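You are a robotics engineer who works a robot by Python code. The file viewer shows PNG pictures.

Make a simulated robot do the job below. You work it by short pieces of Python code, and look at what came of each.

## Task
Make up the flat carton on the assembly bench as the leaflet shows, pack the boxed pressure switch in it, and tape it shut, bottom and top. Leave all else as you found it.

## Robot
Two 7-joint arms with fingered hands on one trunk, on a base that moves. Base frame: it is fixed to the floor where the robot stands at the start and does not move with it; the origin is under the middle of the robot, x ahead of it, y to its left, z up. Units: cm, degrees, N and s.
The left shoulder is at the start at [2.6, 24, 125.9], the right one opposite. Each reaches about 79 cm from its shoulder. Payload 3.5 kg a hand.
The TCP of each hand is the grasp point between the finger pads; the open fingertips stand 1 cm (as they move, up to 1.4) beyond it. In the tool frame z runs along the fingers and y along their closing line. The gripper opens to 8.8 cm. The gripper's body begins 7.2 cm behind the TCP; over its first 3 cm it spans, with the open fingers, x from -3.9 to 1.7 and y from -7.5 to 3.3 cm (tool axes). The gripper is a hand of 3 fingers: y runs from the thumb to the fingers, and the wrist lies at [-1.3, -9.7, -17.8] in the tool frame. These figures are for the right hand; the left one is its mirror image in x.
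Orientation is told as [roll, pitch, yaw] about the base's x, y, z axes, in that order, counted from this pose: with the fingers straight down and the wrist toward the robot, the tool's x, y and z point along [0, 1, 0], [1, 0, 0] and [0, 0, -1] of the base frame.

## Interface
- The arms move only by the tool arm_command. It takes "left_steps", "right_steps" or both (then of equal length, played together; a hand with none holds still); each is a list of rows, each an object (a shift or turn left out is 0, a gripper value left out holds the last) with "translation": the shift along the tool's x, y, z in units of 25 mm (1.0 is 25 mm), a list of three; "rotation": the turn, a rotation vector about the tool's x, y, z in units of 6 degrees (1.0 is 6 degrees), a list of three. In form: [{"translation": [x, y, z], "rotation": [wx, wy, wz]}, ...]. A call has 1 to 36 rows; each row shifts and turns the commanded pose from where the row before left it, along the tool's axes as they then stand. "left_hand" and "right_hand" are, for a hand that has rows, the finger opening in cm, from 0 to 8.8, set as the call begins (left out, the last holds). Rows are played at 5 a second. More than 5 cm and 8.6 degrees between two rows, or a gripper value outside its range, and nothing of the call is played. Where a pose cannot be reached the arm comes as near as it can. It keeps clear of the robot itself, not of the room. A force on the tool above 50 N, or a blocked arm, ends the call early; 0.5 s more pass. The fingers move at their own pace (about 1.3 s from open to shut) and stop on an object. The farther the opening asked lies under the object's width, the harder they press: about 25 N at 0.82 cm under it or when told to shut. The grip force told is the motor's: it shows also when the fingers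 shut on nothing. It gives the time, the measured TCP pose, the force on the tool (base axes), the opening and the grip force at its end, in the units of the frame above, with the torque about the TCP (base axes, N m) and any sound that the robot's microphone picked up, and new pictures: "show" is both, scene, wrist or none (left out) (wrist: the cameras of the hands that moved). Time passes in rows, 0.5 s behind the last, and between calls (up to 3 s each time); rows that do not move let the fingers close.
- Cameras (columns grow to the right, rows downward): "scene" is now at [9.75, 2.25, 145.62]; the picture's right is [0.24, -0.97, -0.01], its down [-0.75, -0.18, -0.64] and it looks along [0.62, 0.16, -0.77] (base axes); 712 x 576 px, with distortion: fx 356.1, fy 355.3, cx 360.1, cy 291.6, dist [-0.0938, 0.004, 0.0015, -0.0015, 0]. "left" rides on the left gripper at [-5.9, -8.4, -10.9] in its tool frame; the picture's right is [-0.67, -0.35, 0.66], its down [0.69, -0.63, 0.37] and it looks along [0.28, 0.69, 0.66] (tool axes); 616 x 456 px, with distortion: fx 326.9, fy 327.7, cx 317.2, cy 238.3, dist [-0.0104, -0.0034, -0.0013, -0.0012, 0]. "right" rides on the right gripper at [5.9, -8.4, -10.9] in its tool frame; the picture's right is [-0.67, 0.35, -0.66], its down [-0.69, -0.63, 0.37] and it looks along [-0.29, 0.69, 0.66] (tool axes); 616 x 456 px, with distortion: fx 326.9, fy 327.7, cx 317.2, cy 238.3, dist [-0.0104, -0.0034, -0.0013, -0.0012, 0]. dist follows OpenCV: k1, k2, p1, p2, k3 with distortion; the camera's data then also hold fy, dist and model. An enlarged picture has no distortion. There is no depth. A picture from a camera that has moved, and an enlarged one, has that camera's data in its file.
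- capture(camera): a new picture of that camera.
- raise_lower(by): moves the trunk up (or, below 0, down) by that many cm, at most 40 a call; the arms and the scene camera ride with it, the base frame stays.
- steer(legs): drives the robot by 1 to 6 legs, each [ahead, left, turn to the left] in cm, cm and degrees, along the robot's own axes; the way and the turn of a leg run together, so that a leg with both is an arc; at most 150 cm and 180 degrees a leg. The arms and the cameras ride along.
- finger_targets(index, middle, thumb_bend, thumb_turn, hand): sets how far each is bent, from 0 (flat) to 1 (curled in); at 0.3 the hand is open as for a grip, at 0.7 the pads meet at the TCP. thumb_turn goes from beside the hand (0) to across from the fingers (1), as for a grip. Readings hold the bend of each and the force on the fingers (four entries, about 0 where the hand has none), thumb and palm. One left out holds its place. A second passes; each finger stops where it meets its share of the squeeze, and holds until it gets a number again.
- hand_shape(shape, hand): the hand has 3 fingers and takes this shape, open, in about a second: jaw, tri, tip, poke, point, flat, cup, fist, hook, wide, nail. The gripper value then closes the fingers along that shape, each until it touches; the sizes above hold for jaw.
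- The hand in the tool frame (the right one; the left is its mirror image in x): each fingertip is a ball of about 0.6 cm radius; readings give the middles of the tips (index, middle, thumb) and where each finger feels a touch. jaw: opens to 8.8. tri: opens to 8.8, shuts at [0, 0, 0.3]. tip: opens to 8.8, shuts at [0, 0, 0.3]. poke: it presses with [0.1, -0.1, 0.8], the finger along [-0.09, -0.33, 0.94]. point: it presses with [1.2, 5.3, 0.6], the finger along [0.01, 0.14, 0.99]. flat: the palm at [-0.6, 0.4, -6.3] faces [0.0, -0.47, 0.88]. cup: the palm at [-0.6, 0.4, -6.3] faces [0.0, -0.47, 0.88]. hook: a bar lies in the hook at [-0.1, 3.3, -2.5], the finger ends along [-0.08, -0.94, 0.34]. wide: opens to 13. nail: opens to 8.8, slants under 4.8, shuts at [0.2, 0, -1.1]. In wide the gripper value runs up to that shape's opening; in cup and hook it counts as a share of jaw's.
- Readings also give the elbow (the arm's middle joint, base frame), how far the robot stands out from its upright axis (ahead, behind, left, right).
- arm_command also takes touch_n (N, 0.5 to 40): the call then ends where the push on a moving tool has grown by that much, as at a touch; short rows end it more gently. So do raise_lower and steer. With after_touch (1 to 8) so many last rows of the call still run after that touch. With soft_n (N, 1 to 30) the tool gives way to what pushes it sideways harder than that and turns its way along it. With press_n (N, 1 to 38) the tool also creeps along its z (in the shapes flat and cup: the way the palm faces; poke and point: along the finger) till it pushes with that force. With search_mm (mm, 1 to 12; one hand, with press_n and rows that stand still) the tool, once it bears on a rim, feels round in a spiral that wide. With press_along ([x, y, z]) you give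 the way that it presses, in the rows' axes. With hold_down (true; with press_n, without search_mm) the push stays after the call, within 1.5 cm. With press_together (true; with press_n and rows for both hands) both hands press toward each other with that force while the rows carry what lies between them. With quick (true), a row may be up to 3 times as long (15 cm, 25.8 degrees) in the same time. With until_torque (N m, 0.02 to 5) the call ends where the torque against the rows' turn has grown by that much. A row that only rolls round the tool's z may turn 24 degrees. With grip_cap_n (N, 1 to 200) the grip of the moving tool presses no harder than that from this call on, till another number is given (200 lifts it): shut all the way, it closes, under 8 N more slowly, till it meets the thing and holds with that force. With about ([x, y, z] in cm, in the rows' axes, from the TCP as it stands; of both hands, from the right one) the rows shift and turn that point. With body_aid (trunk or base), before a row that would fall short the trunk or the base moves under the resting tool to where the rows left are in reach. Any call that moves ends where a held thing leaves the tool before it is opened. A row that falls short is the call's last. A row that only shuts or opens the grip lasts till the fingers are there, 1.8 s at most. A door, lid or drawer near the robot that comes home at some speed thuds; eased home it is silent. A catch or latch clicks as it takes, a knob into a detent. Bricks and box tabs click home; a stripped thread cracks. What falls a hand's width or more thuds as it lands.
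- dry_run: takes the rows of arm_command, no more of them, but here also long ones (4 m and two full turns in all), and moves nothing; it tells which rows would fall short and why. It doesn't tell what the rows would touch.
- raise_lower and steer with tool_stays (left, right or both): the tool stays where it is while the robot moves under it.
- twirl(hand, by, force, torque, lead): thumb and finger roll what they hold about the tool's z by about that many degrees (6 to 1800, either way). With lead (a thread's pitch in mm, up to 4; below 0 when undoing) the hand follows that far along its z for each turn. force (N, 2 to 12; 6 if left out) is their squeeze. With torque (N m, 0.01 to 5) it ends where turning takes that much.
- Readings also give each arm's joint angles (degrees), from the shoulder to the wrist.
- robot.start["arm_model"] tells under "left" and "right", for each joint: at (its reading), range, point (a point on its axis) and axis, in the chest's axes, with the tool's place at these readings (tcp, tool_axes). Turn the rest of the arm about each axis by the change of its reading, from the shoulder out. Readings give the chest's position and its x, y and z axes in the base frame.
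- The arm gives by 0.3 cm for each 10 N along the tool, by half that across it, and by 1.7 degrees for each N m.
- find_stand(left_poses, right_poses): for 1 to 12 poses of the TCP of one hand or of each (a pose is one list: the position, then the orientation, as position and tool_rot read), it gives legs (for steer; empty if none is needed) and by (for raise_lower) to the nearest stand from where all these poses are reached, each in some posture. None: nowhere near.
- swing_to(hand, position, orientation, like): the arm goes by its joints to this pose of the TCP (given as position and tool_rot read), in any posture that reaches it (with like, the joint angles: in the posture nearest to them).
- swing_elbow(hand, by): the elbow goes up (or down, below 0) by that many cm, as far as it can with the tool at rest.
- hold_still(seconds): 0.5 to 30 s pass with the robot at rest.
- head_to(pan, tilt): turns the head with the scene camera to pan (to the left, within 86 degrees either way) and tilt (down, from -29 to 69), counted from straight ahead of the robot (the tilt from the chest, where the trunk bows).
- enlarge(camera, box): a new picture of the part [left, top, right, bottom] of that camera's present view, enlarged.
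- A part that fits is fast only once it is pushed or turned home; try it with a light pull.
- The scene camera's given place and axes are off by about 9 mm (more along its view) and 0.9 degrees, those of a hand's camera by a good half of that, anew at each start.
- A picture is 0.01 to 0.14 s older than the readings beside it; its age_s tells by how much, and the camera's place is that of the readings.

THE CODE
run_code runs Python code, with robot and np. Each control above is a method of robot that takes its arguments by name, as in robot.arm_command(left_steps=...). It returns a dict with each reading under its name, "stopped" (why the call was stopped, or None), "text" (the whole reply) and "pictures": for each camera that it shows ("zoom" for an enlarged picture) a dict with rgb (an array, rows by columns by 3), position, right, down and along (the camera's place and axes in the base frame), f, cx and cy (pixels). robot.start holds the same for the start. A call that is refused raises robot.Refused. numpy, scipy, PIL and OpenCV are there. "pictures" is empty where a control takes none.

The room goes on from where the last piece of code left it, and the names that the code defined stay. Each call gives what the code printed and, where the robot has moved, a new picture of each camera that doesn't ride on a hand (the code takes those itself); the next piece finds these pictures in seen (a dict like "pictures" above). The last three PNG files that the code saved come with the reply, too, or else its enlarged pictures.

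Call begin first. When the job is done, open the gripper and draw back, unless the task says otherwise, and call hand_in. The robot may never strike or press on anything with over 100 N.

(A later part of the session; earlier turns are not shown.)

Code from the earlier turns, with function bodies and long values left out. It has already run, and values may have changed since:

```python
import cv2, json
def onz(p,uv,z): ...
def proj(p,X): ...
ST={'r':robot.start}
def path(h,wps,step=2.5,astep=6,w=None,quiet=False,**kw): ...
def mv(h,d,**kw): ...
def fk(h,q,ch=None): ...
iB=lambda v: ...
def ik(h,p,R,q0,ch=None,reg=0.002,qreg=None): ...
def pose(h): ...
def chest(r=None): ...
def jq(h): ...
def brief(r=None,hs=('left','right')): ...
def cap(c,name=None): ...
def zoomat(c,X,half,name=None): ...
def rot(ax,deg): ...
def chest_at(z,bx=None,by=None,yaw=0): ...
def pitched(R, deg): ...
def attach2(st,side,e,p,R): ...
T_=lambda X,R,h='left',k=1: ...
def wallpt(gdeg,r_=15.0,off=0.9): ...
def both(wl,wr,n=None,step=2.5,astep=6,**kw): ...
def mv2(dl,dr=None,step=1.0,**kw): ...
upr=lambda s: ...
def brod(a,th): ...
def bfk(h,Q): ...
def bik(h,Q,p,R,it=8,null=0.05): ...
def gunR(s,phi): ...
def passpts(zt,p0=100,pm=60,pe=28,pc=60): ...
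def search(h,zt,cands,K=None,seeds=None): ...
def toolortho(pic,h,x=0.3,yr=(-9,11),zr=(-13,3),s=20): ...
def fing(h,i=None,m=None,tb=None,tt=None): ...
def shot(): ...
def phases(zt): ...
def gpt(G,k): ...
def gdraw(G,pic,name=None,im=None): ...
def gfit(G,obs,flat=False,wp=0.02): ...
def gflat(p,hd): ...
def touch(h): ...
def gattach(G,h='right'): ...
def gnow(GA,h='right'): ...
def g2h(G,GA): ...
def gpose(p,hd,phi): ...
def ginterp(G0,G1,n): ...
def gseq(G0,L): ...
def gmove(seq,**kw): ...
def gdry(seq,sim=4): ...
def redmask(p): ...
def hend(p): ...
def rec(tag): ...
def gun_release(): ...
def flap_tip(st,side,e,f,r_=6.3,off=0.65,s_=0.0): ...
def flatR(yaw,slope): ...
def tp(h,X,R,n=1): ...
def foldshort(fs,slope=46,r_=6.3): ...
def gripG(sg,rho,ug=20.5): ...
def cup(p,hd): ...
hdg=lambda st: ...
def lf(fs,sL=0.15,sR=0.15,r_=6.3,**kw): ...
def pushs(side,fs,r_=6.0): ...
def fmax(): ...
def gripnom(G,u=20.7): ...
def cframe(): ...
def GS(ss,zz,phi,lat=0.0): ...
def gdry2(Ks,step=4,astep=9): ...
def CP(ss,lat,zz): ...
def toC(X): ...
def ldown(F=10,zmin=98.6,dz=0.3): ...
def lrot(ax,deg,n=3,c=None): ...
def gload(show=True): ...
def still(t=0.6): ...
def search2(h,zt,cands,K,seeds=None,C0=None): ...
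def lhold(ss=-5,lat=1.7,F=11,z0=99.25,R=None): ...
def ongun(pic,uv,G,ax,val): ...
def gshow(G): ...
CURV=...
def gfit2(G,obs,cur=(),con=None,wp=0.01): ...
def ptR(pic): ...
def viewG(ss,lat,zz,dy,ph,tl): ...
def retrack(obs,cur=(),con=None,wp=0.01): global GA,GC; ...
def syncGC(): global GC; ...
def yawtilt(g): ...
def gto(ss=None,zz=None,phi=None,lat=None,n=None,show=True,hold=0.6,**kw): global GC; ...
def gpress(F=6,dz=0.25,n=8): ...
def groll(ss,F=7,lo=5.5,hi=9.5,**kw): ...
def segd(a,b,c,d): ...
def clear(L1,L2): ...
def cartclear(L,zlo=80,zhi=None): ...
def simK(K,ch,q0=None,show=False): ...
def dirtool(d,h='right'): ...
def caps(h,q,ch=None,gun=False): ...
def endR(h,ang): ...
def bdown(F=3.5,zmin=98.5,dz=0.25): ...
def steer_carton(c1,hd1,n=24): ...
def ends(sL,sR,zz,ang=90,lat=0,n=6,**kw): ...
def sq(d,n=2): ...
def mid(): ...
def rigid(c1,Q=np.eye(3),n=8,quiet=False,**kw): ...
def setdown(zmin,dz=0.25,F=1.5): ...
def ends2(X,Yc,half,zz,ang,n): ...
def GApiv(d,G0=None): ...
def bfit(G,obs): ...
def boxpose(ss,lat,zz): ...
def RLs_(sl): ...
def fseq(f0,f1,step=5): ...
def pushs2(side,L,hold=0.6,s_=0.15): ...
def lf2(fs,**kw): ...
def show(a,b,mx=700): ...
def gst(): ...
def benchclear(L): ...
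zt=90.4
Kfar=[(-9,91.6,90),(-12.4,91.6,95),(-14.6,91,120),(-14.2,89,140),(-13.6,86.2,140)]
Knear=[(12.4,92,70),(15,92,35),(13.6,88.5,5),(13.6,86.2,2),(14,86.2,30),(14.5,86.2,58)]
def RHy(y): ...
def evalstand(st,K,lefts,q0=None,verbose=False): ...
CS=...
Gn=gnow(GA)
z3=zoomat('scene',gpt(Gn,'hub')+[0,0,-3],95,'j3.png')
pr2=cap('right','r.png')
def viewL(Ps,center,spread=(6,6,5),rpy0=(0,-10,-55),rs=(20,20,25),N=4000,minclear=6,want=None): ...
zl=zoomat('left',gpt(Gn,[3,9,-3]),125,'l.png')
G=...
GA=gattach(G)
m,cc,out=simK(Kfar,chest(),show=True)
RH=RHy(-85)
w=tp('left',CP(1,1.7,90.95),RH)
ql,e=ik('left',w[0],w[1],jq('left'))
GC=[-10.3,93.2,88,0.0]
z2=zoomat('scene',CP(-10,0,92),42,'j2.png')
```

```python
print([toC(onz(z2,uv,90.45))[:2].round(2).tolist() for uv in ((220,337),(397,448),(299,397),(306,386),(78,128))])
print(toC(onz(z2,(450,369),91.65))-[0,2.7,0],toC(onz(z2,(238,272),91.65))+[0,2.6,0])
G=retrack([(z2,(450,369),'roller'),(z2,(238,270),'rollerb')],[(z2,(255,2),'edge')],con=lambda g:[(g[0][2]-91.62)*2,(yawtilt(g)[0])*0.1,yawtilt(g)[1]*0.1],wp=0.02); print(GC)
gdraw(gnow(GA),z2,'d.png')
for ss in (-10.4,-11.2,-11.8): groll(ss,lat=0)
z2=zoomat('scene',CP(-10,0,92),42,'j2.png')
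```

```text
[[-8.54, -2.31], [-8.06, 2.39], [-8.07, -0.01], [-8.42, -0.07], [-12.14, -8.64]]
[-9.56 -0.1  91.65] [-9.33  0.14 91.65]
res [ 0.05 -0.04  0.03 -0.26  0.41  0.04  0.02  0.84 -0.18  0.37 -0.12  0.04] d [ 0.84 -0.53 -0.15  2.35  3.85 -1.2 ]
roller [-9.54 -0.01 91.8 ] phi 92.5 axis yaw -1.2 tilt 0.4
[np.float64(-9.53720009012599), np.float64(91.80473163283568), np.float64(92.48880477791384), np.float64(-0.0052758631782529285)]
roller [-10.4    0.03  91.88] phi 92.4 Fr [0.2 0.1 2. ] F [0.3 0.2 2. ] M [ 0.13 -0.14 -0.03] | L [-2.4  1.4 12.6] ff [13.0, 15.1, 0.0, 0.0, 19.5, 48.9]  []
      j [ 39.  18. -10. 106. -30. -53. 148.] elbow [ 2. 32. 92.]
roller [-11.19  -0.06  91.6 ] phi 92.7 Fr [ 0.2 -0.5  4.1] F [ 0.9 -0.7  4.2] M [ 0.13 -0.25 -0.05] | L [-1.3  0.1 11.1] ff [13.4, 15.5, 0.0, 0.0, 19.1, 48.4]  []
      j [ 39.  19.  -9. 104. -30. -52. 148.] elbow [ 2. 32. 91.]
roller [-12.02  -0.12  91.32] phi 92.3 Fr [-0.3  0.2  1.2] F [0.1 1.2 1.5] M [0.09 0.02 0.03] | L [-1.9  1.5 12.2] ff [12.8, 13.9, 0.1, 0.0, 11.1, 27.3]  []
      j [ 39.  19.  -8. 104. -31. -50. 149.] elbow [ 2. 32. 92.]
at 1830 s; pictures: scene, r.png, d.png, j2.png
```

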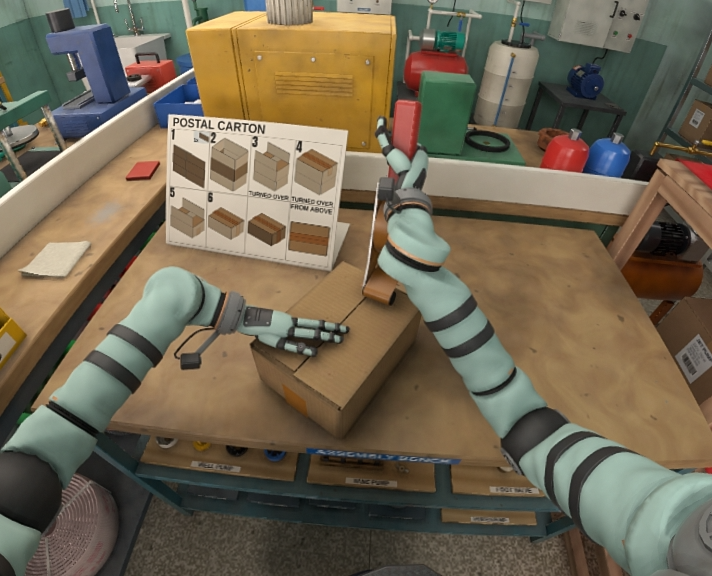

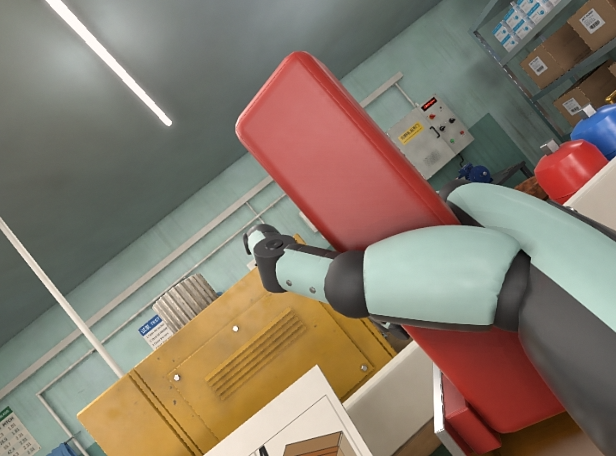

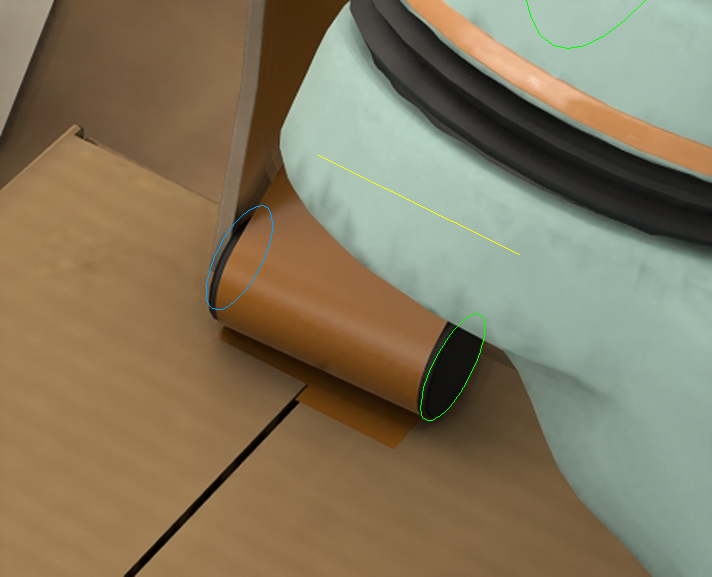

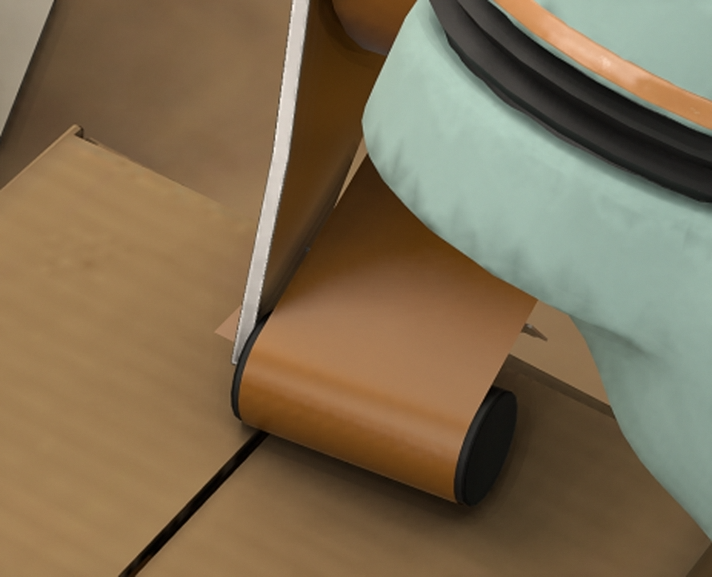

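```python
print(hend(cap('right')))
mv('right',[0,0,3],step=0.6,quiet=True); print([l for l in ST['r']['text'].split('\n') if 'heard' in l])
fing('right',1,1); gst()
for k in range(4):
    fing('right',None,None,1,0.6); gst()
    if ST['r']['right_bend'][2]>0.68: break
z2=zoomat('scene',CP(-9,0,93),55,'j2.png'); cap('right','r.png')
```

```text
[291.01 113.64]
[]
{'index': 1, 'middle': 1} -> [0.92, 0.94, 0.76, 0.62] [[0.35, -1.06, -3.65], [-0.92, -1.07, -3.93], [4.12, -0.07, -0.94]] [13.8, 15.1, 0.1, 0.0, 9.0, 27.4]
['right_touch: [[0.43, -1.01, -3.93], [-0.83, -0.99, -4.12], [1.34, -1.35, -5.77]]'] [0.92, 0.94, 0.76, 0.62] [[0.35, -1.06, -3.65], [-0.92, -1.07, -3.93], [4.12, -0.07, -0.94]]
   ff [13.6, 15.1, 0.1, 0.0, 9.1, 27.3] [288. 114.] F [-0.7 -0.9 -4.2] M [ 0.18 -0.13  0.  ]
{'thumb_bend': 1, 'thumb_turn': 0.6} -> [0.92, 0.94, 0.82, 0.61] [[0.35, -1.06, -3.65], [-0.92, -1.07, -3.93], [4.16, 0.52, -1.1]] [11.6, 14.7, 0.0, 0.0, 18.9, 36.6]
['right_touch: [[0.44, -1.06, -4.02], [-0.82, -0.98, -4.06], [2.68, -1.05, -3.8]]'] [0.92, 0.94, 0.81, 0.6] [[0.35, -1.06, -3.65], [-0.92, -1.07, -3.93], [4.16, 0.52, -1.1]]
   ff [11.6, 14.9, 0.0, 0.0, 18.7, 36.9] [298. 114.] F [ 0.1 -0.5 -4.4] M [ 0.11 -0.22  0.  ]
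at 1836 s; pictures: scene, j2.png, r.png
```

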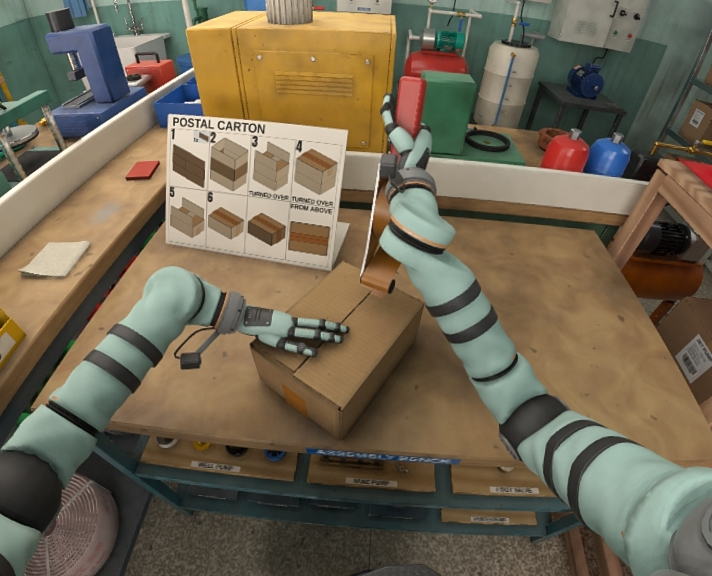

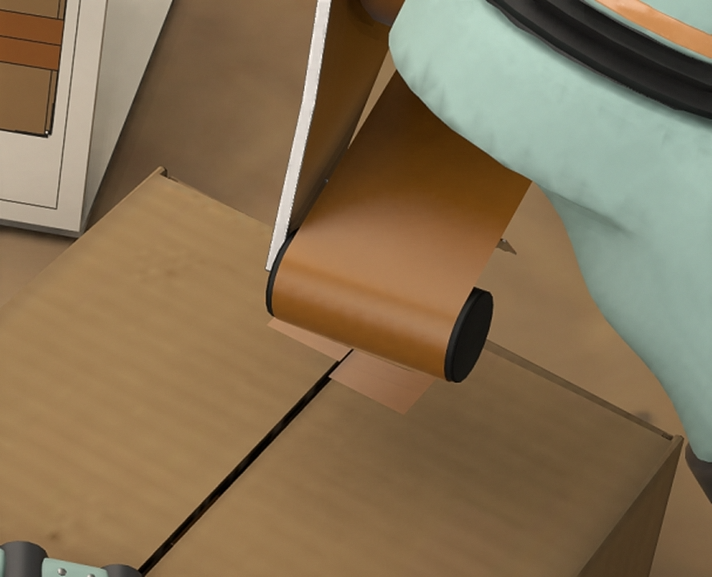

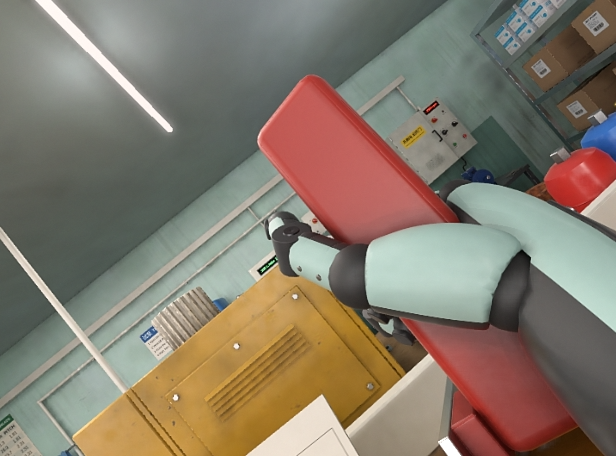

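```python
for k in range(3):
    fing('right',None,None,1,None); gst()
    if ST['r']['right_finger forces'][4]>35: break
fing('right',1,1); gst()
```

```text
{'thumb_bend': 1} -> [0.93, 0.94, 0.83, 0.61] [[0.35, -1.06, -3.65], [-0.92, -1.07, -3.93], [3.93, 0.91, -1.38]] [11.9, 15.3, 0.1, 0.1, 24.6, 43.1]
['right_touch: [[0.45, -1.07, -4.13], [-0.78, -1.04, -4.09], [2.59, -1.11, -3.77]]'] [0.93, 0.94, 0.83, 0.6] [[0.35, -1.06, -3.65], [-0.92, -1.07, -3.93], [3.93, 0.91, -1.38]]
   ff [11.9, 15.3, 0.1, 0.0, 24.9, 43.1] [303. 115.] F [-0.4 -0.  -4.8] M [ 0.17 -0.22 -0.03]
{'thumb_bend': 1} -> [0.93, 0.94, 0.83, 0.63] [[0.35, -1.06, -3.65], [-0.92, -1.07, -3.93], [3.85, 1.2, -1.57]] [13.3, 15.0, 0.0, 0.0, 28.3, 44.9]
['right_touch: [[0.36, -0.84, -4.01], [-0.8, -0.98, -4.25], [2.59, -0.98, -3.89]]'] [0.93, 0.94, 0.83, 0.61] [[0.35, -1.06, -3.65], [-0.92, -1.07, -3.93], [3.85, 1.2, -1.57]]
   ff [13.1, 15.4, 0.2, 0.0, 27.7, 45.4] [306. 117.] F [ 0.1 -0.  -2.6] M [ 0.13 -0.25  0.01]
{'thumb_bend': 1} -> [0.93, 0.94, 0.83, 0.62] [[0.35, -1.06, -3.65], [-0.92, -1.07, -3.93], [3.75, 1.25, -1.67]] [13.9, 15.2, 0.0, 0.1, 29.2, 46.0]
['right_touch: [[0.39, -0.87, -3.94], [-0.81, -0.98, -4.25], [2.59, -0.94, -3.75]]'] [0.93, 0.94, 0.83, 0.62] [[0.35, -1.06, -3.65], [-0.92, -1.07, -3.93], [3.75, 1.25, -1.67]]
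   ff [13.9, 15.3, 0.0, 0.0, 29.2, 46.1] [307. 118.] F [ 0.3  0.3 -4.5] M [ 0.17 -0.18  0.  ]
{'index': 1, 'middle': 1} -> [0.93, 0.94, 0.83, 0.6] [[0.35, -1.06, -3.65], [-0.8, -1.17, -3.89], [3.82, 1.34, -1.7]] [13.8, 13.5, 0.0, 0.1, 28.0, 44.6]
['right_touch: [[0.38, -0.85, -4.03], [-0.8, -0.98, -4.13], [2.75, -0.85, -3.84]]'] [0.93, 0.94, 0.83, 0.6] [[0.35, -1.06, -3.65], [-0.8, -1.17, -3.89], [3.82, 1.34, -1.7]]
   ff [13.9, 13.5, 0.0, 0.0, 28.1, 44.8] [308. 115.] F [-0.2  0.9 -4.4] M [ 0.11 -0.18 -0.02]
at 1845 s; pictures: scene
```

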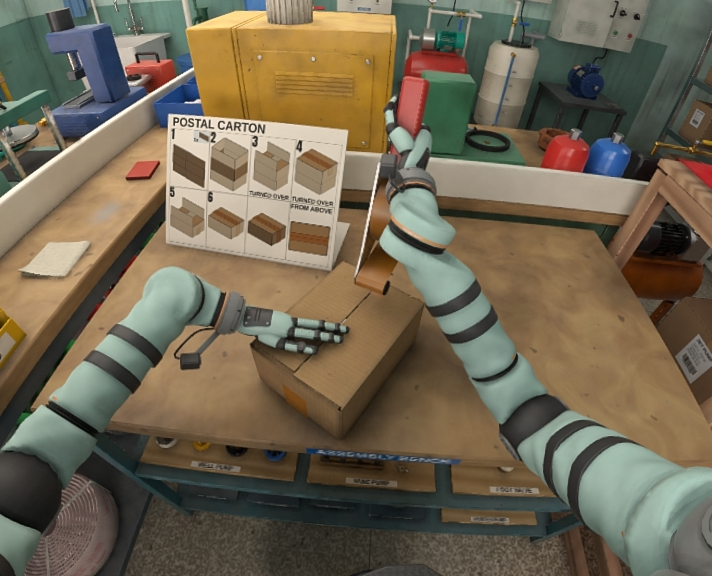

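```python
pl=cap('left','l0.png'); Gn=gnow(GA)
z3=zoomat('scene',gpt(Gn,[1,7,0]),85,'j3.png'); pr2=cap('right','r.png'); print(hend(pr2),ptR(pr2))
```

```text
[307.83 115.38] [408.67 373.12]
at 1845 s; pictures: l0.png, j3.png, r.png
```

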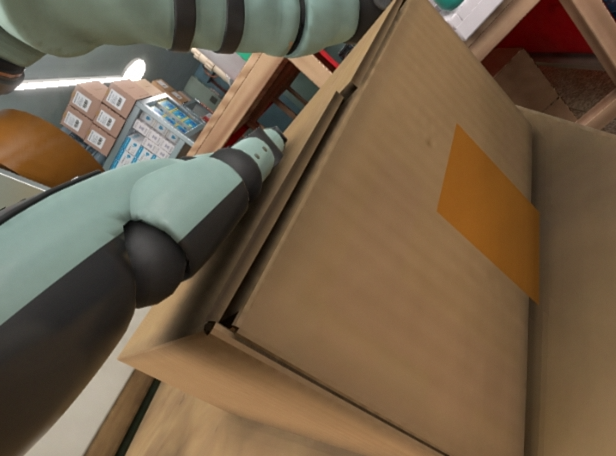

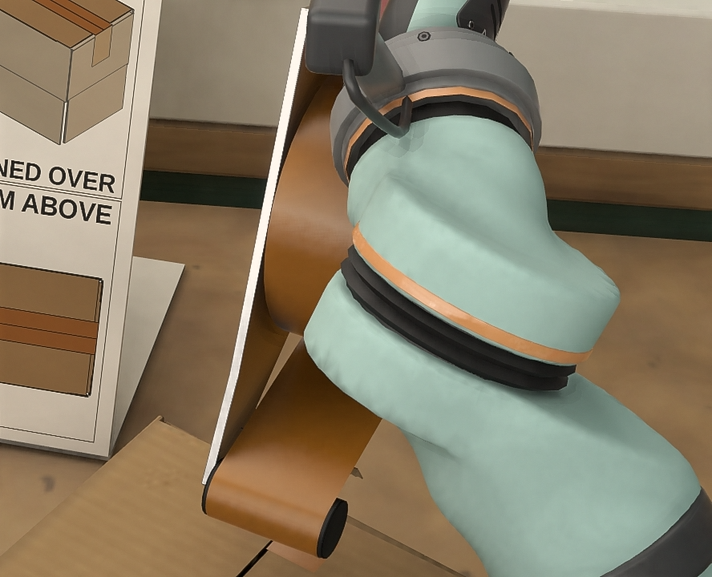

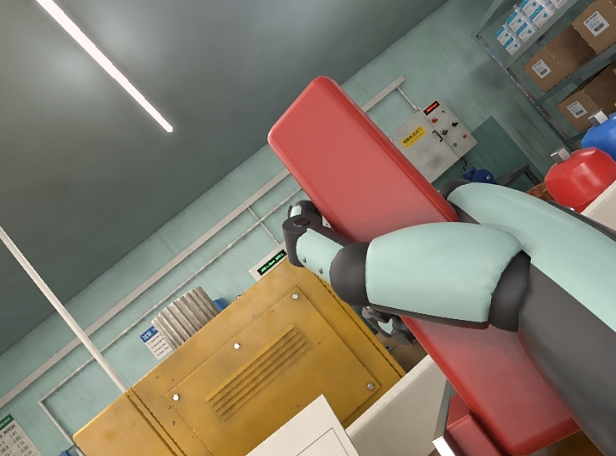

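```python
print(CURV.keys())
G=gfit2(Gn,[(z3,(333,528),'roller'),(z3,(214,489),'rollerb'),(z3,(305,9),'pt'),(pr2,hend(pr2),'heR'),(pr2,(441,439),'ptR')],[(z3,(264,265),'rm'),(z3,(257,250),'edge'),(pl,(50,122),'rp'),(pl,(95,160),'rp'),(pl,(15,110),'rp'),(pl,(25,178),'edge')],wp=0.003)
print(gattach(G)); gdraw(G,z3,'j3.png'); gdraw(G,pl,'l.png'); gdraw(G,pr2,'r.png'); print(proj(z3,gpt(G,'blade')),proj(z3,gpt(G,'pb')))
```

```text
dict_keys(['edge', 'rp', 'rm'])
res [ 0.02  0.45 -0.12  0.19  0.18  0.14 -0.24 -0.17 -0.28 -0.33 -0.03 -0.03
  0.19 -0.01  0.18  0.  ] d [-0.97  0.62 -0.26  6.35 14.61  8.05]
roller [-5.43  1.45 95.3 ] phi 107.7 axis yaw 7.1 tilt 1.0
(array([-15.35, -14.06, -13.15]), array([[-0.6 ,  0.8 ,  0.05],
       [ 0.74,  0.52,  0.42],
       [ 0.31,  0.29, -0.91]]))
[[359.38 487.76]] [[197.9  495.64]]
at 1845 s; pictures: j3.png, l.png, r.png
```

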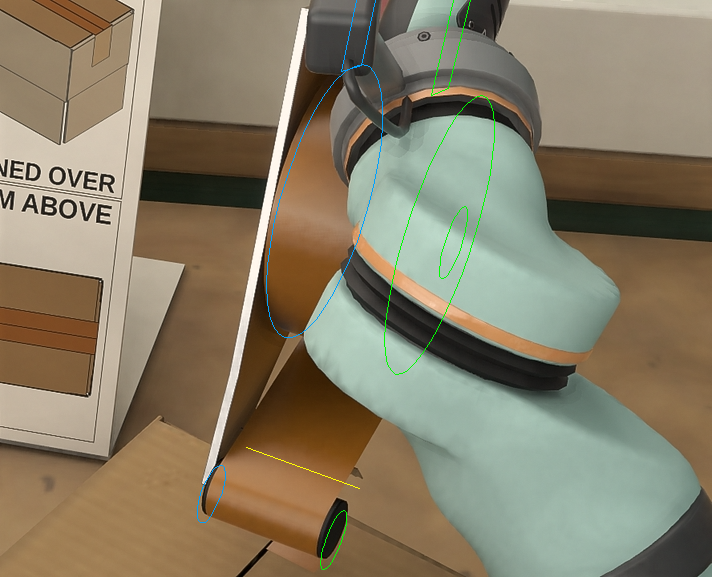

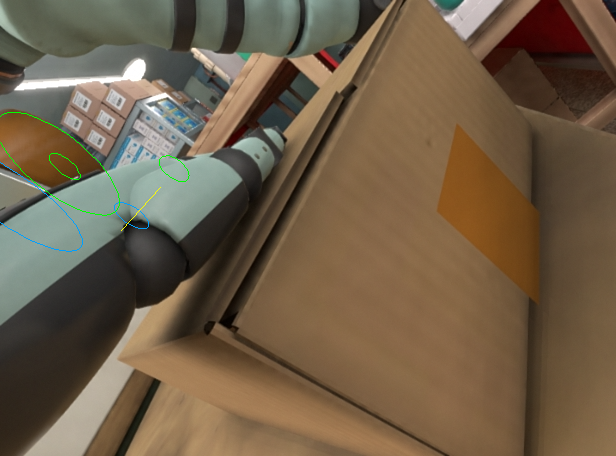

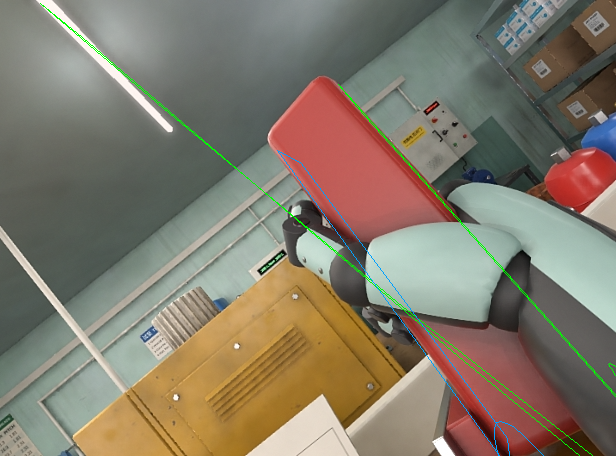

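```python
GA=gattach(G); syncGC(); print(GC)
K=[(-9.5,94,95),(-9.5,91.6,85),(-12,91.6,80),(-14.6,91,110),(-14.2,89,140),(-13.6,86.2,140),(-13.6,86.2,150)]
m,cc,out=simK(K,chest(),show=True); print([(benchclear(caps('right',q)[:4])[0],fk('right',q)[2][3].round(0)) for q in out])
gdry2(K)
for name,K_ in(('top',[(-11,91.6,85),(0,91.6,83),(12.4,91.6,80)]),('near',Knear)):
    cands=[(hdg(CS),bx,by,cz,yw) for bx in(6,9,12,15,18) for by in(4,10,16,22,28) for cz in(102,106,110,114,118) for yw in(0,11,22)]
    sc,Q=search2('right',zt,cands,K_); o=np.argsort(-sc)[:60]; out=[]
    for i in o:
        ch=chest_at(cands[i][3],cands[i][1],cands[i][2],cands[i][4]); Ls=[caps('right',q,ch,gun=True) for q in Q[i]]
        out.append((cands[i][1:],round(sc[i]),min(cartclear(L[:4]) for L in Ls),min(benchclear(L[:4]) for L in Ls),Q[i][0].round(0),Q[i][-1].round(0)))
    print(name,(sc>10).sum())
    for x in [x for x in out if x[2][0]>3 and x[3][0]>3][:8]: print('  ',x[0],x[1],float(x[2][0]),x[2][1],float(x[3][0]),x[3][1],x[4],x[5])
```

```text
[np.float64(-5.427046352917259), np.float64(95.30428100789635), np.float64(107.72015122156765), np.float64(1.4470790363563064)]
(-9.5, 94, 95) [ 42.  20. -10.  99. -53. -48. 158.] (np.float64(7.6), 'fore') 0.0
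(-9.5, 91.6, 85) [ 38.  21. -17.  99. -69. -49. 169.] (np.float64(5.4), 'fore') 0.0
(-12, 91.6, 80) [ 37.  13.  -8.  97. -90. -35. 172.] (np.float64(4.5), 'fore') 0.07
(-14.6, 91, 110) [ 45.  18.   2.  82. -46. -37. 156.] (np.float64(6.5), 'fore') 0.0
(-14.2, 89, 140) [ 51.  20.   8.  63. -16. -41. 148.] (np.float64(5.3), 'fore') 0.0
(-13.6, 86.2, 140) [ 49.  18.   9.  61. -22. -37. 151.] (np.float64(3.1), 'fore') 0.0
(-13.6, 86.2, 150) [ 52.  19.  10.  53. -11. -38. 148.] (np.float64(3.2), 'fore') 0.0
[(np.float64(6.0), array([ 54., -13.,  92.])), (np.float64(5.1), array([ 53., -14.,  92.])), (np.float64(4.2), array([ 51., -11.,  90.])), (np.float64(7.0), array([ 55., -11.,  94.])), (np.float64(9.6), array([ 57., -11.,  96.])), (np.float64(8.6), array([ 57., -11.,  95.])), (np.float64(10.1), array([ 58., -11.,  97.]))]
[2, 4, 5, 9, 13, 14, 16] every row is in reach
right fingertips at the last pose, as now bent (base frame): [[99.9, 18.3, 94.4], [99.3, 18.4, 93.5], [104.1, 17.5, 96.5]]
top 30
   (12, 4, 110, 22) 9 3.5 fore 3.9 upper [ 53.  10.   2.  85. -85. -28. 163.] [ 47.  -1. -30. 105. -75. -59. 147.]
   (15, 10, 106, 0) 9 3.2 fore 4.1 upper [ 68.  -1.  -9.  76. -82. -26. 163.] [ 59.  -8. -42. 103. -63. -61. 145.]
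   (15, 10, 110, 11) 9 3.2 fore 4.1 upper [ 54.   5.  -2.  86. -85. -24. 162.] [ 44.  -3. -37. 110. -72. -57. 145.]
   (12, 4, 106, 11) 8 3.5 fore 3.9 upper [ 68.   4.  -5.  75. -83. -30. 164.] [ 61.  -6. -36.  97. -67. -63. 147.]
   (18, 4, 114, 22) 7 4.1 fore 4.0 upper [ 41.   9.  -5.  94. -84. -35. 165.] [ 38.  -1. -40. 107. -79. -68. 153.]
   (18, 10, 114, 22) 7 3.4 fore 3.5 upper [ 36.   7.   5. 101. -84. -22. 158.] [ 29.   2. -36. 119. -81. -58. 147.]
   (6, 16, 118, 11) 7 5.7 fore 15.2 fore [ 65.   4.  26.  39. -17.  38.  54.] [ 30. -16.  -7.  93.  24.  25.   6.]
near 110
   (6, 16, 102, 11) 19 4.2 fore 3.1 upper [ 59.   8. -25. 115. -58. -46. 129.] [ 55.  16. -43. 114. -78. -55. 148.]
   (6, 10, 102, 11) 18 4.4 fore 3.3 upper [ 65.   3. -30. 104. -65. -51. 138.] [ 62.   8. -46. 103. -81. -59. 151.]
   (6, 10, 106, 22) 18 3.8 fore 3.2 fore [ 51.  10. -24. 113. -70. -49. 138.] [ 50.  19. -44. 109. -82. -64. 154.]
   (6, 16, 106, 22) 18 3.7 fore 3.2 fore [ 44.  13. -18. 123. -65. -43. 131.] [ 43.  27. -40. 120. -81. -62. 153.]
   (6, 22, 102, 11) 17 4.4 fore 3.6 fore [ 54.  13. -19. 124. -49. -42. 122.] [ 49.  24. -38. 124. -76. -52. 147.]
   (9, 16, 106, 11) 16 4.0 fore 3.4 fore [ 50.   7. -30. 116. -68. -46. 136.] [ 50.  17. -50. 114. -83. -62. 155.]
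   (15, 10, 106, 0) 16 4.0 fore 3.3 fore [ 62.  -5. -48. 103. -68. -62. 146.] [ 58.  -3. -62.  99. -83. -68. 156.]
at 1845 s; pictures: scene
```

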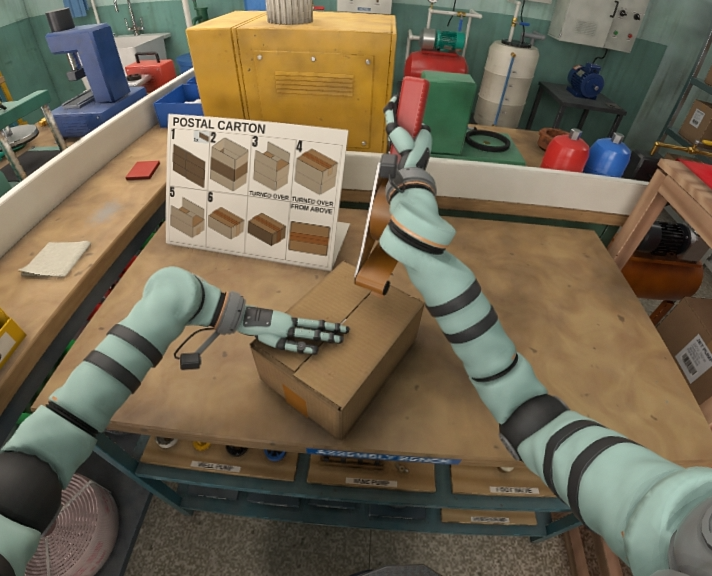

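```python
K=[(-12,95,112),(-16.2,93.5,118),(-15.8,88.6,120)]
m,cc,out=simK(K,chest(),show=True)
gmove(gseq(gnow(GA),[(GS(*K[0]),7),(GS(*K[1]),5),(GS(*K[2]),6)]),quiet=True); print([l for l in ST['r']['text'].split('\n') if 'heard' in l]); GC=[*K[2],0.0]; still(1); gload()
print(cartclear(caps('right',jq('right'),gun=True)),benchclear(caps('right',jq('right'))))
for k in range(8):
    f=gto(GC[0]+0.4)
    if f[0]<-1.2: break
z2=zoomat('scene',CP(-12,0,92),60,'j2.png'); gdraw(gnow(GA),z2,'d.png')
```

```text
(-12, 95, 112) [ 47.  19.  -0.  89. -33. -47. 149.] (np.float64(8.9), 'fore') 0.0
(-16.2, 93.5, 118) [ 50.  21.   4.  76. -31. -40. 150.] (np.float64(8.7), 'fore') 0.0
(-15.8, 88.6, 120) [ 47.  18.   6.  72. -41. -34. 155.] (np.float64(5.2), 'fore') 0.0
[]
roller [-15.67   0.35  88.62] phi 120.4 Fr [0.  0.  0.2] F [-0.  -0.2  0. ] M [ 0.03 -0.04  0.  ] | L [-0.7 -0.5 11.2] ff [16.7, 14.1, 0.1, 0.1, 25.9, 43.4]  []
(np.float64(5.2), 'fore') (np.float64(7.2), 'upper')
roller [-15.29   0.14  88.56] phi 120.4 Fr [-0.3  0.1  0.4] F [0.1 0.1 0.7] M [0.08 0.01 0.  ] | L [ 0.9 -0.7 12.3] ff [16.7, 14.1, 0.1, 0.1, 25.7, 43.3]  []
      j [ 46.  15.  10.  75. -39. -33. 148.] elbow [ 2. 28. 94.]
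roller [-14.9    0.08  88.74] phi 120.4 Fr [-0.1  0.1  0.5] F [-0.1  0.3  0.6] M [ 0.06 -0.06  0.  ] | L [ 0.4  0.4 13.8] ff [16.8, 14.1, 0.0, 0.0, 25.6, 43.3]  []
      j [ 46.  14.  10.  76. -39. -34. 148.] elbow [ 2. 29. 93.]
roller [-14.43   0.14  88.7 ] phi 120.4 Fr [-0.3 -0.2  0.7] F [-0.1 -0.8  0.7] M [ 0.03 -0.05 -0.02] | L [ 0.2 -0.3 11.8] ff [17.0, 14.2, 0.0, 0.1, 25.6, 43.4]  []
      j [ 46.  14.  10.  77. -38. -34. 148.] elbow [ 2. 28. 93.]
roller [-14.06   0.14  88.76] phi 120.4 Fr [-0.3  0.   0.5] F [-0.2 -0.1  0.5] M [ 0.04 -0.02  0.01] | L [ 0.3  0.3 11.3] ff [17.1, 14.1, 0.0, 0.0, 25.5, 43.2]  []
      j [ 45.  14.  10.  78. -38. -35. 147.] elbow [ 2. 28. 93.]
roller [-13.66   0.14  88.76] phi 120.4 Fr [-0.2 -0.   0.2] F [ 0.1 -0.5  0.3] M [0.02 0.   0.01] | L [ 0.6  0.6 13.2] ff [17.2, 14.1, 0.0, 0.0, 25.6, 43.1]  []
      j [ 45.  13.  10.  79. -38. -35. 147.] elbow [ 3. 28. 93.]
roller [-13.26   0.14  88.64] phi 120.4 Fr [0.1 0.1 0.2] F [0. 0. 0.] M [ 0.06 -0.04 -0.03] | L [ 1.5 -0.3 12.5] ff [17.4, 14.2, 0.1, 0.0, 25.5, 43.1]  []
      j [ 44.  13.  10.  80. -38. -35. 147.] elbow [ 3. 28. 93.]
roller [-12.91   0.15  88.7 ] phi 120.3 Fr [-0.6  0.1  0.5] F [-0.2 -0.7  0.6] M [0.08 0.04 0.03] | L [ 0.   0.9 12.5] ff [16.9, 14.1, 0.0, 0.0, 25.7, 42.8]  []
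      j [ 44.  12.  10.  80. -38. -36. 146.] elbow [ 3. 28. 92.]
roller [-12.61   0.1   88.65] phi 120.3 Fr [-0.2  0.2 -0.3] F [ 0.4 -0.2  0.1] M [0.04 0.11 0.04] | L [ 1.1  1.  12.4] ff [16.4, 13.7, 0.1, 0.0, 26.1, 42.3]  []
      j [ 44.  12.   9.  81. -38. -36. 147.] elbow [ 3. 28. 93.]
at 1861 s; pictures: scene, j2.png, d.png
```

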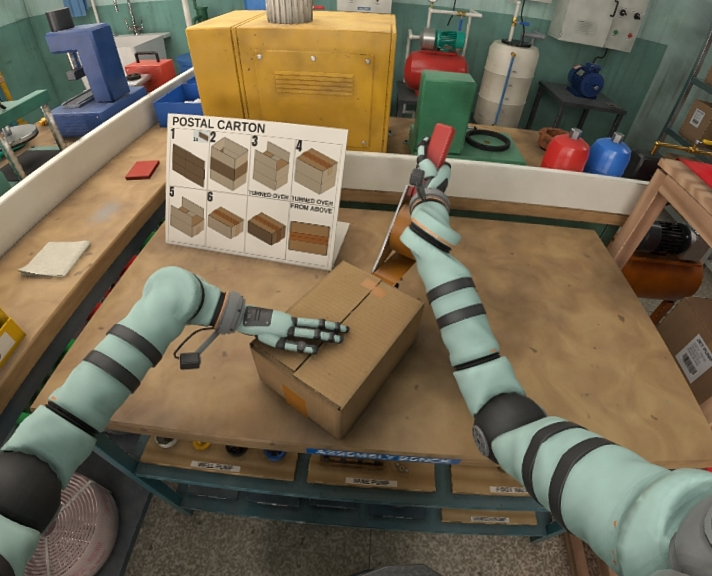

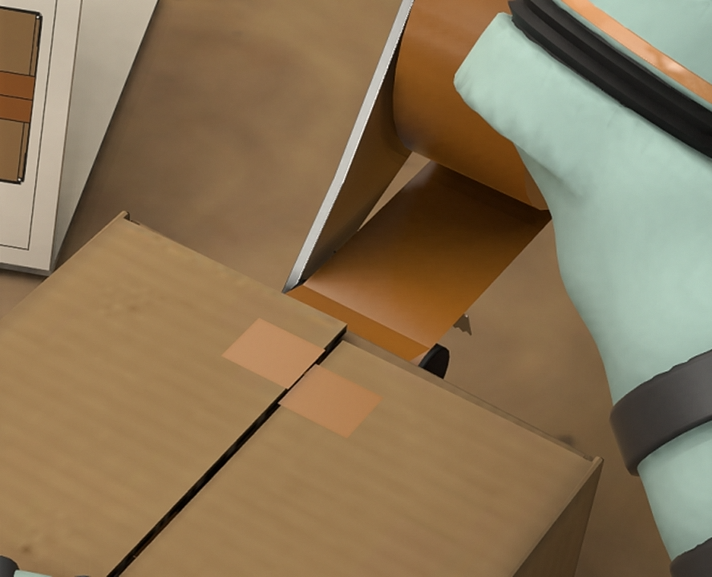

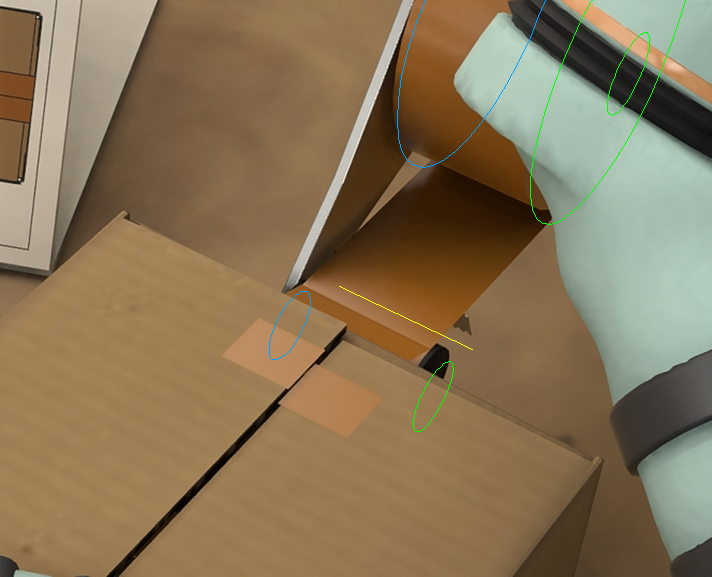

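```python
pr2=cap('right')
G=gfit2(gnow(GA),[(z2,(432,376),'roller'),(z2,(289,291),'pb'),(z2,(468,333),'blade'),(pr2,hend(pr2),'heR')],[(z2,(408,2),'edge'),(z2,(395,120),'rm')],con=lambda g:[(toC(g[0])[0]+13.8)*1.5,yawtilt(g)[0]*0.05],wp=0.01); GA=gattach(G); syncGC(); gdraw(G,z2,'d.png')
fing('right',None,None,0.5,0.62); gst(); gload()
```

```text
res [ 0.04 -0.06 -0.36  0.24  0.1  -0.18  0.01  0.   -0.06 -0.15 -0.    0.01] d [ 0.96 -0.35 -0.15  1.08 -1.42  0.15]
roller [-13.8   -0.54  88.35] phi 119.6 axis yaw 0.2 tilt -1.4
{'thumb_bend': 0.5, 'thumb_turn': 0.62} -> [0.93, 0.93, 0.37, 0.61] [[0.35, -1.06, -3.65], [-0.77, -1.18, -3.83], [4.61, -2.92, -0.94]] [14.1, 14.5, 0.0, 0.0, 0.0, 28.5]
['right_touch: [[0.43, -1.0, -3.99], [-0.77, -0.97, -4.18], -]'] [0.93, 0.93, 0.37, 0.61] [[0.35, -1.06, -3.65], [-0.77, -1.18, -3.83], [4.61, -2.92, -0.94]]
   ff [14.0, 14.5, 0.1, 0.0, 0.0, 28.5] [296. 112.] F [ 0.1 -0.9 -4.5] M [ 0.1  -0.25  0.  ]
roller [-13.75  -0.6   88.36] phi 119.7 Fr [-0.1  0.   0.3] F [-0.6  0.8  0.1] M [ 0.01 -0.04  0.  ] | L [-0.2  0.3 11.4] ff [14.0, 14.5, 0.1, 0.0, 0.0, 28.5]  []
at 1864 s; pictures: scene, d.png
```

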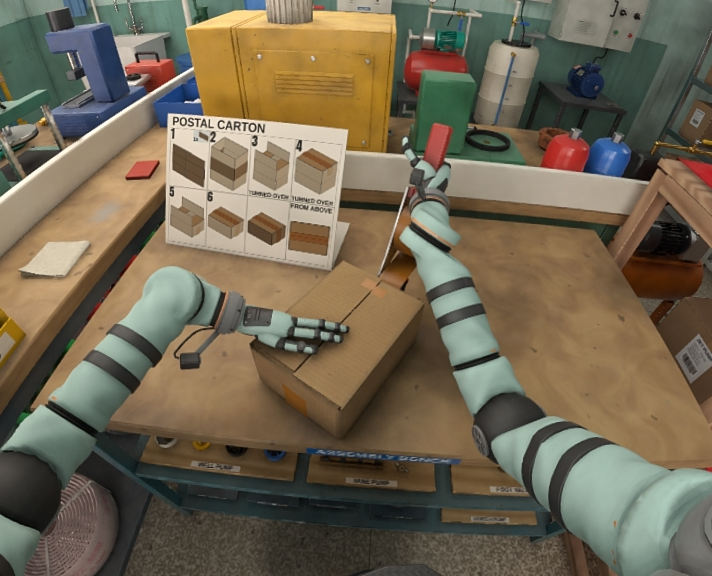

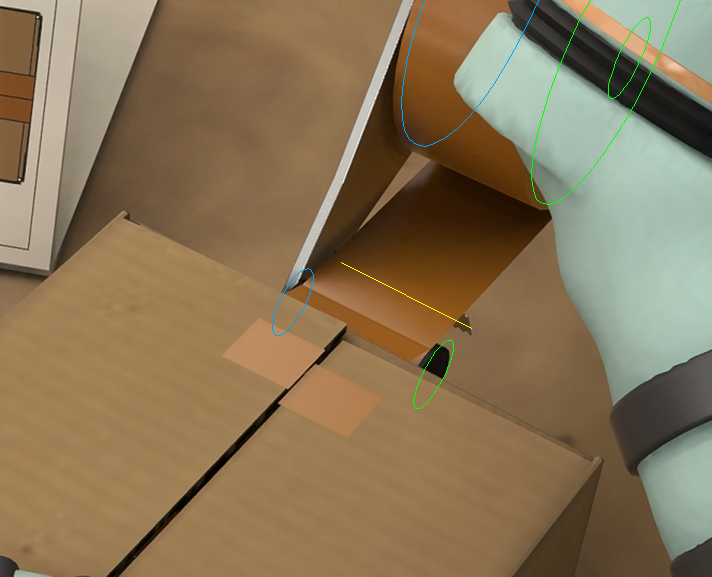

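```python
def handrot(d,n=4):
    g=gnow(GA); c=pose('right')[0]+pose('right')[1]@[0,0.7,-5.2]; Q=rot(-cframe()[2],d); p,R=pose('right')
    r=path('right',[(c+Q@(p-c),Q@R,n)],quiet=True); h=[l for l in r['text'].split('\n') if 'heard' in l]; still(0.6); f=gload(False)
    print(d,'Fr',f.round(1),'M',(iB(ST['r']['right_moment'])@cframe()[2]).round(2),'ff',ST['r']['right_finger forces'],hend(cap('right')).round(0),h,jq('right').round(0)); return f
for k in range(7):
    f=handrot(4)
    if f[0]<-4.5: break
z2=zoomat('scene',CP(-12,0,94),70,'j2.png'); cap('right','r.png')
```

```text
4 Fr [-0.1 -0.1  0.3] M 0.21 ff [14.2, 14.4, 0.1, 0.0, 0.0, 28.4] [295. 111.] [] [ 44.  12.  10.  83. -31. -41. 144.]
4 Fr [-0.2  0.   0.1] M 0.27 ff [14.1, 14.3, 0.0, 0.0, 0.0, 28.6] [292. 108.] [] [ 45.  11.  10.  83. -24. -45. 141.]
4 Fr [-0.   0.1  0.1] M 0.28 ff [14.2, 14.2, 0.0, 0.0, 0.0, 28.3] [288. 104.] [] [ 46.  10.  12.  84. -20. -49. 140.]
4 Fr [-0.7  0.   0.5] M 0.31 ff [14.4, 13.6, 0.0, 0.0, 0.0, 27.9] [285. 100.] [] [ 47.  11.  12.  85. -14. -54. 139.]
4 Fr [-0.7  0.1  0.4] M 0.33 ff [14.4, 13.2, 0.0, 0.1, 0.0, 27.6] [290.  91.] [] [ 48.  10.  14.  86. -10. -58. 138.]
4 Fr [-0.5  0.   0.3] M 0.35 ff [14.4, 12.9, 0.0, 0.0, 0.0, 27.5] [303.  75.] [] [ 49.  11.  13.  86.  -5. -64. 141.]
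4 Fr [-1.4  0.1  0.5] M 0.4 ff [14.1, 13.2, 0.1, 0.0, 0.0, 27.6] [304.  68.] [] [ 50.  10.  15.  86.  -2. -69. 141.]
at 1877 s; pictures: scene, j2.png, r.png
```

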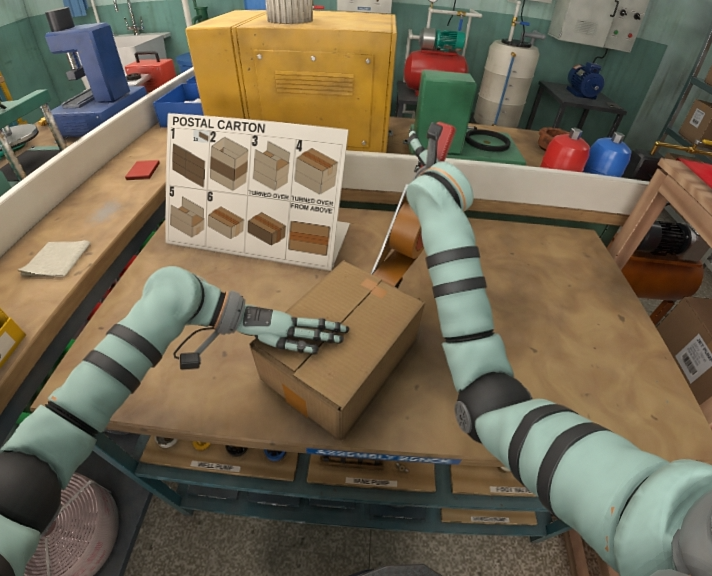

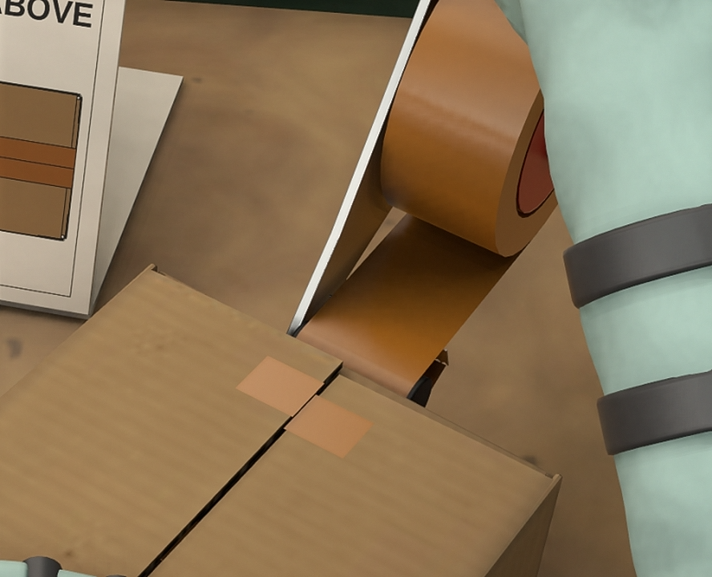

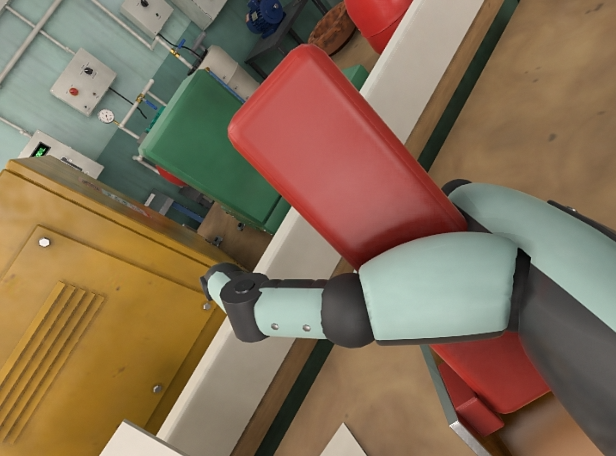

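```python
def hend(p):
    m=redmask(p).astype(np.uint8); m=cv2.morphologyEx(m,cv2.MORPH_OPEN,np.ones((25,25),np.uint8))
    n,lab,st,ce=cv2.connectedComponentsWithStats(m); k=lab[170,345] if lab[170,345] else 1+st[1:,4].argmax()
    m2=cv2.dilate((lab==k).astype(np.uint8),np.ones((19,19),np.uint8))&redmask(p)
    yy,xx=np.nonzero(m2); d=xx*0.66+yy*0.75; sel=d<d.min()+40; return np.array([xx[sel].mean(),yy[sel].mean()])
print(hend(pr2),hend(cap('right')))
fing('right',1,1); gst()
fing('right',None,None,1,0.6); gst(); gload()
cap('right','r.png'); z2=zoomat('scene',CP(-12,0,94),70,'j2.png')
```

```text
[308.65 112.85] [280.65  89.33]
{'index': 1, 'middle': 1} -> [0.93, 0.93, 0.37, 0.61] [[0.42, -1.22, -3.75], [-0.82, -1.18, -3.76], [4.61, -2.92, -0.94]] [13.2, 13.3, 0.0, 0.0, 0.1, 26.8]
['right_touch: [[0.38, -1.19, -4.02], [-0.74, -0.87, -4.03], -]'] [0.93, 0.93, 0.37, 0.61] [[0.42, -1.22, -3.75], [-0.82, -1.18, -3.76], [4.61, -2.92, -0.94]]
   ff [13.3, 13.4, 0.0, 0.1, 0.1, 26.9] [282.  88.] F [ 0.8 -0.2 -3. ] M [ 0.01 -0.39  0.01]
{'thumb_bend': 1, 'thumb_turn': 0.6} -> [0.92, 0.93, 0.78, 0.68] [[0.39, -1.0, -3.65], [-0.83, -1.0, -3.63], [3.36, 0.45, -0.99]] [10.3, 12.3, 0.1, 0.0, 36.7, 45.9]
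['right_touch: [[0.34, -0.85, -3.99], [-0.76, -0.92, -3.98], [1.77, -1.57, -4.2]]'] [0.92, 0.93, 0.79, 0.71] [[0.39, -1.0, -3.65], [-0.77, -1.11, -3.71], [3.22, 0.77, -1.1]]
   ff [11.3, 12.0, 0.0, 0.0, 39.2, 48.2] [291.  98.] F [ 1.1  0.2 -3.7] M [-0.   -0.41  0.02]
roller [-7.03 -0.46 96.52] phi 147.5 Fr [-1.1 -0.2  0.6] F [-0.8 -0.7  0.9] M [ 0.02 -0.02  0.02] | L [-1.1  0.6 12.7] ff [11.3, 12.0, 0.0, 0.0, 39.2, 48.2]  []
at 1882 s; pictures: scene, r.png, j2.png
```

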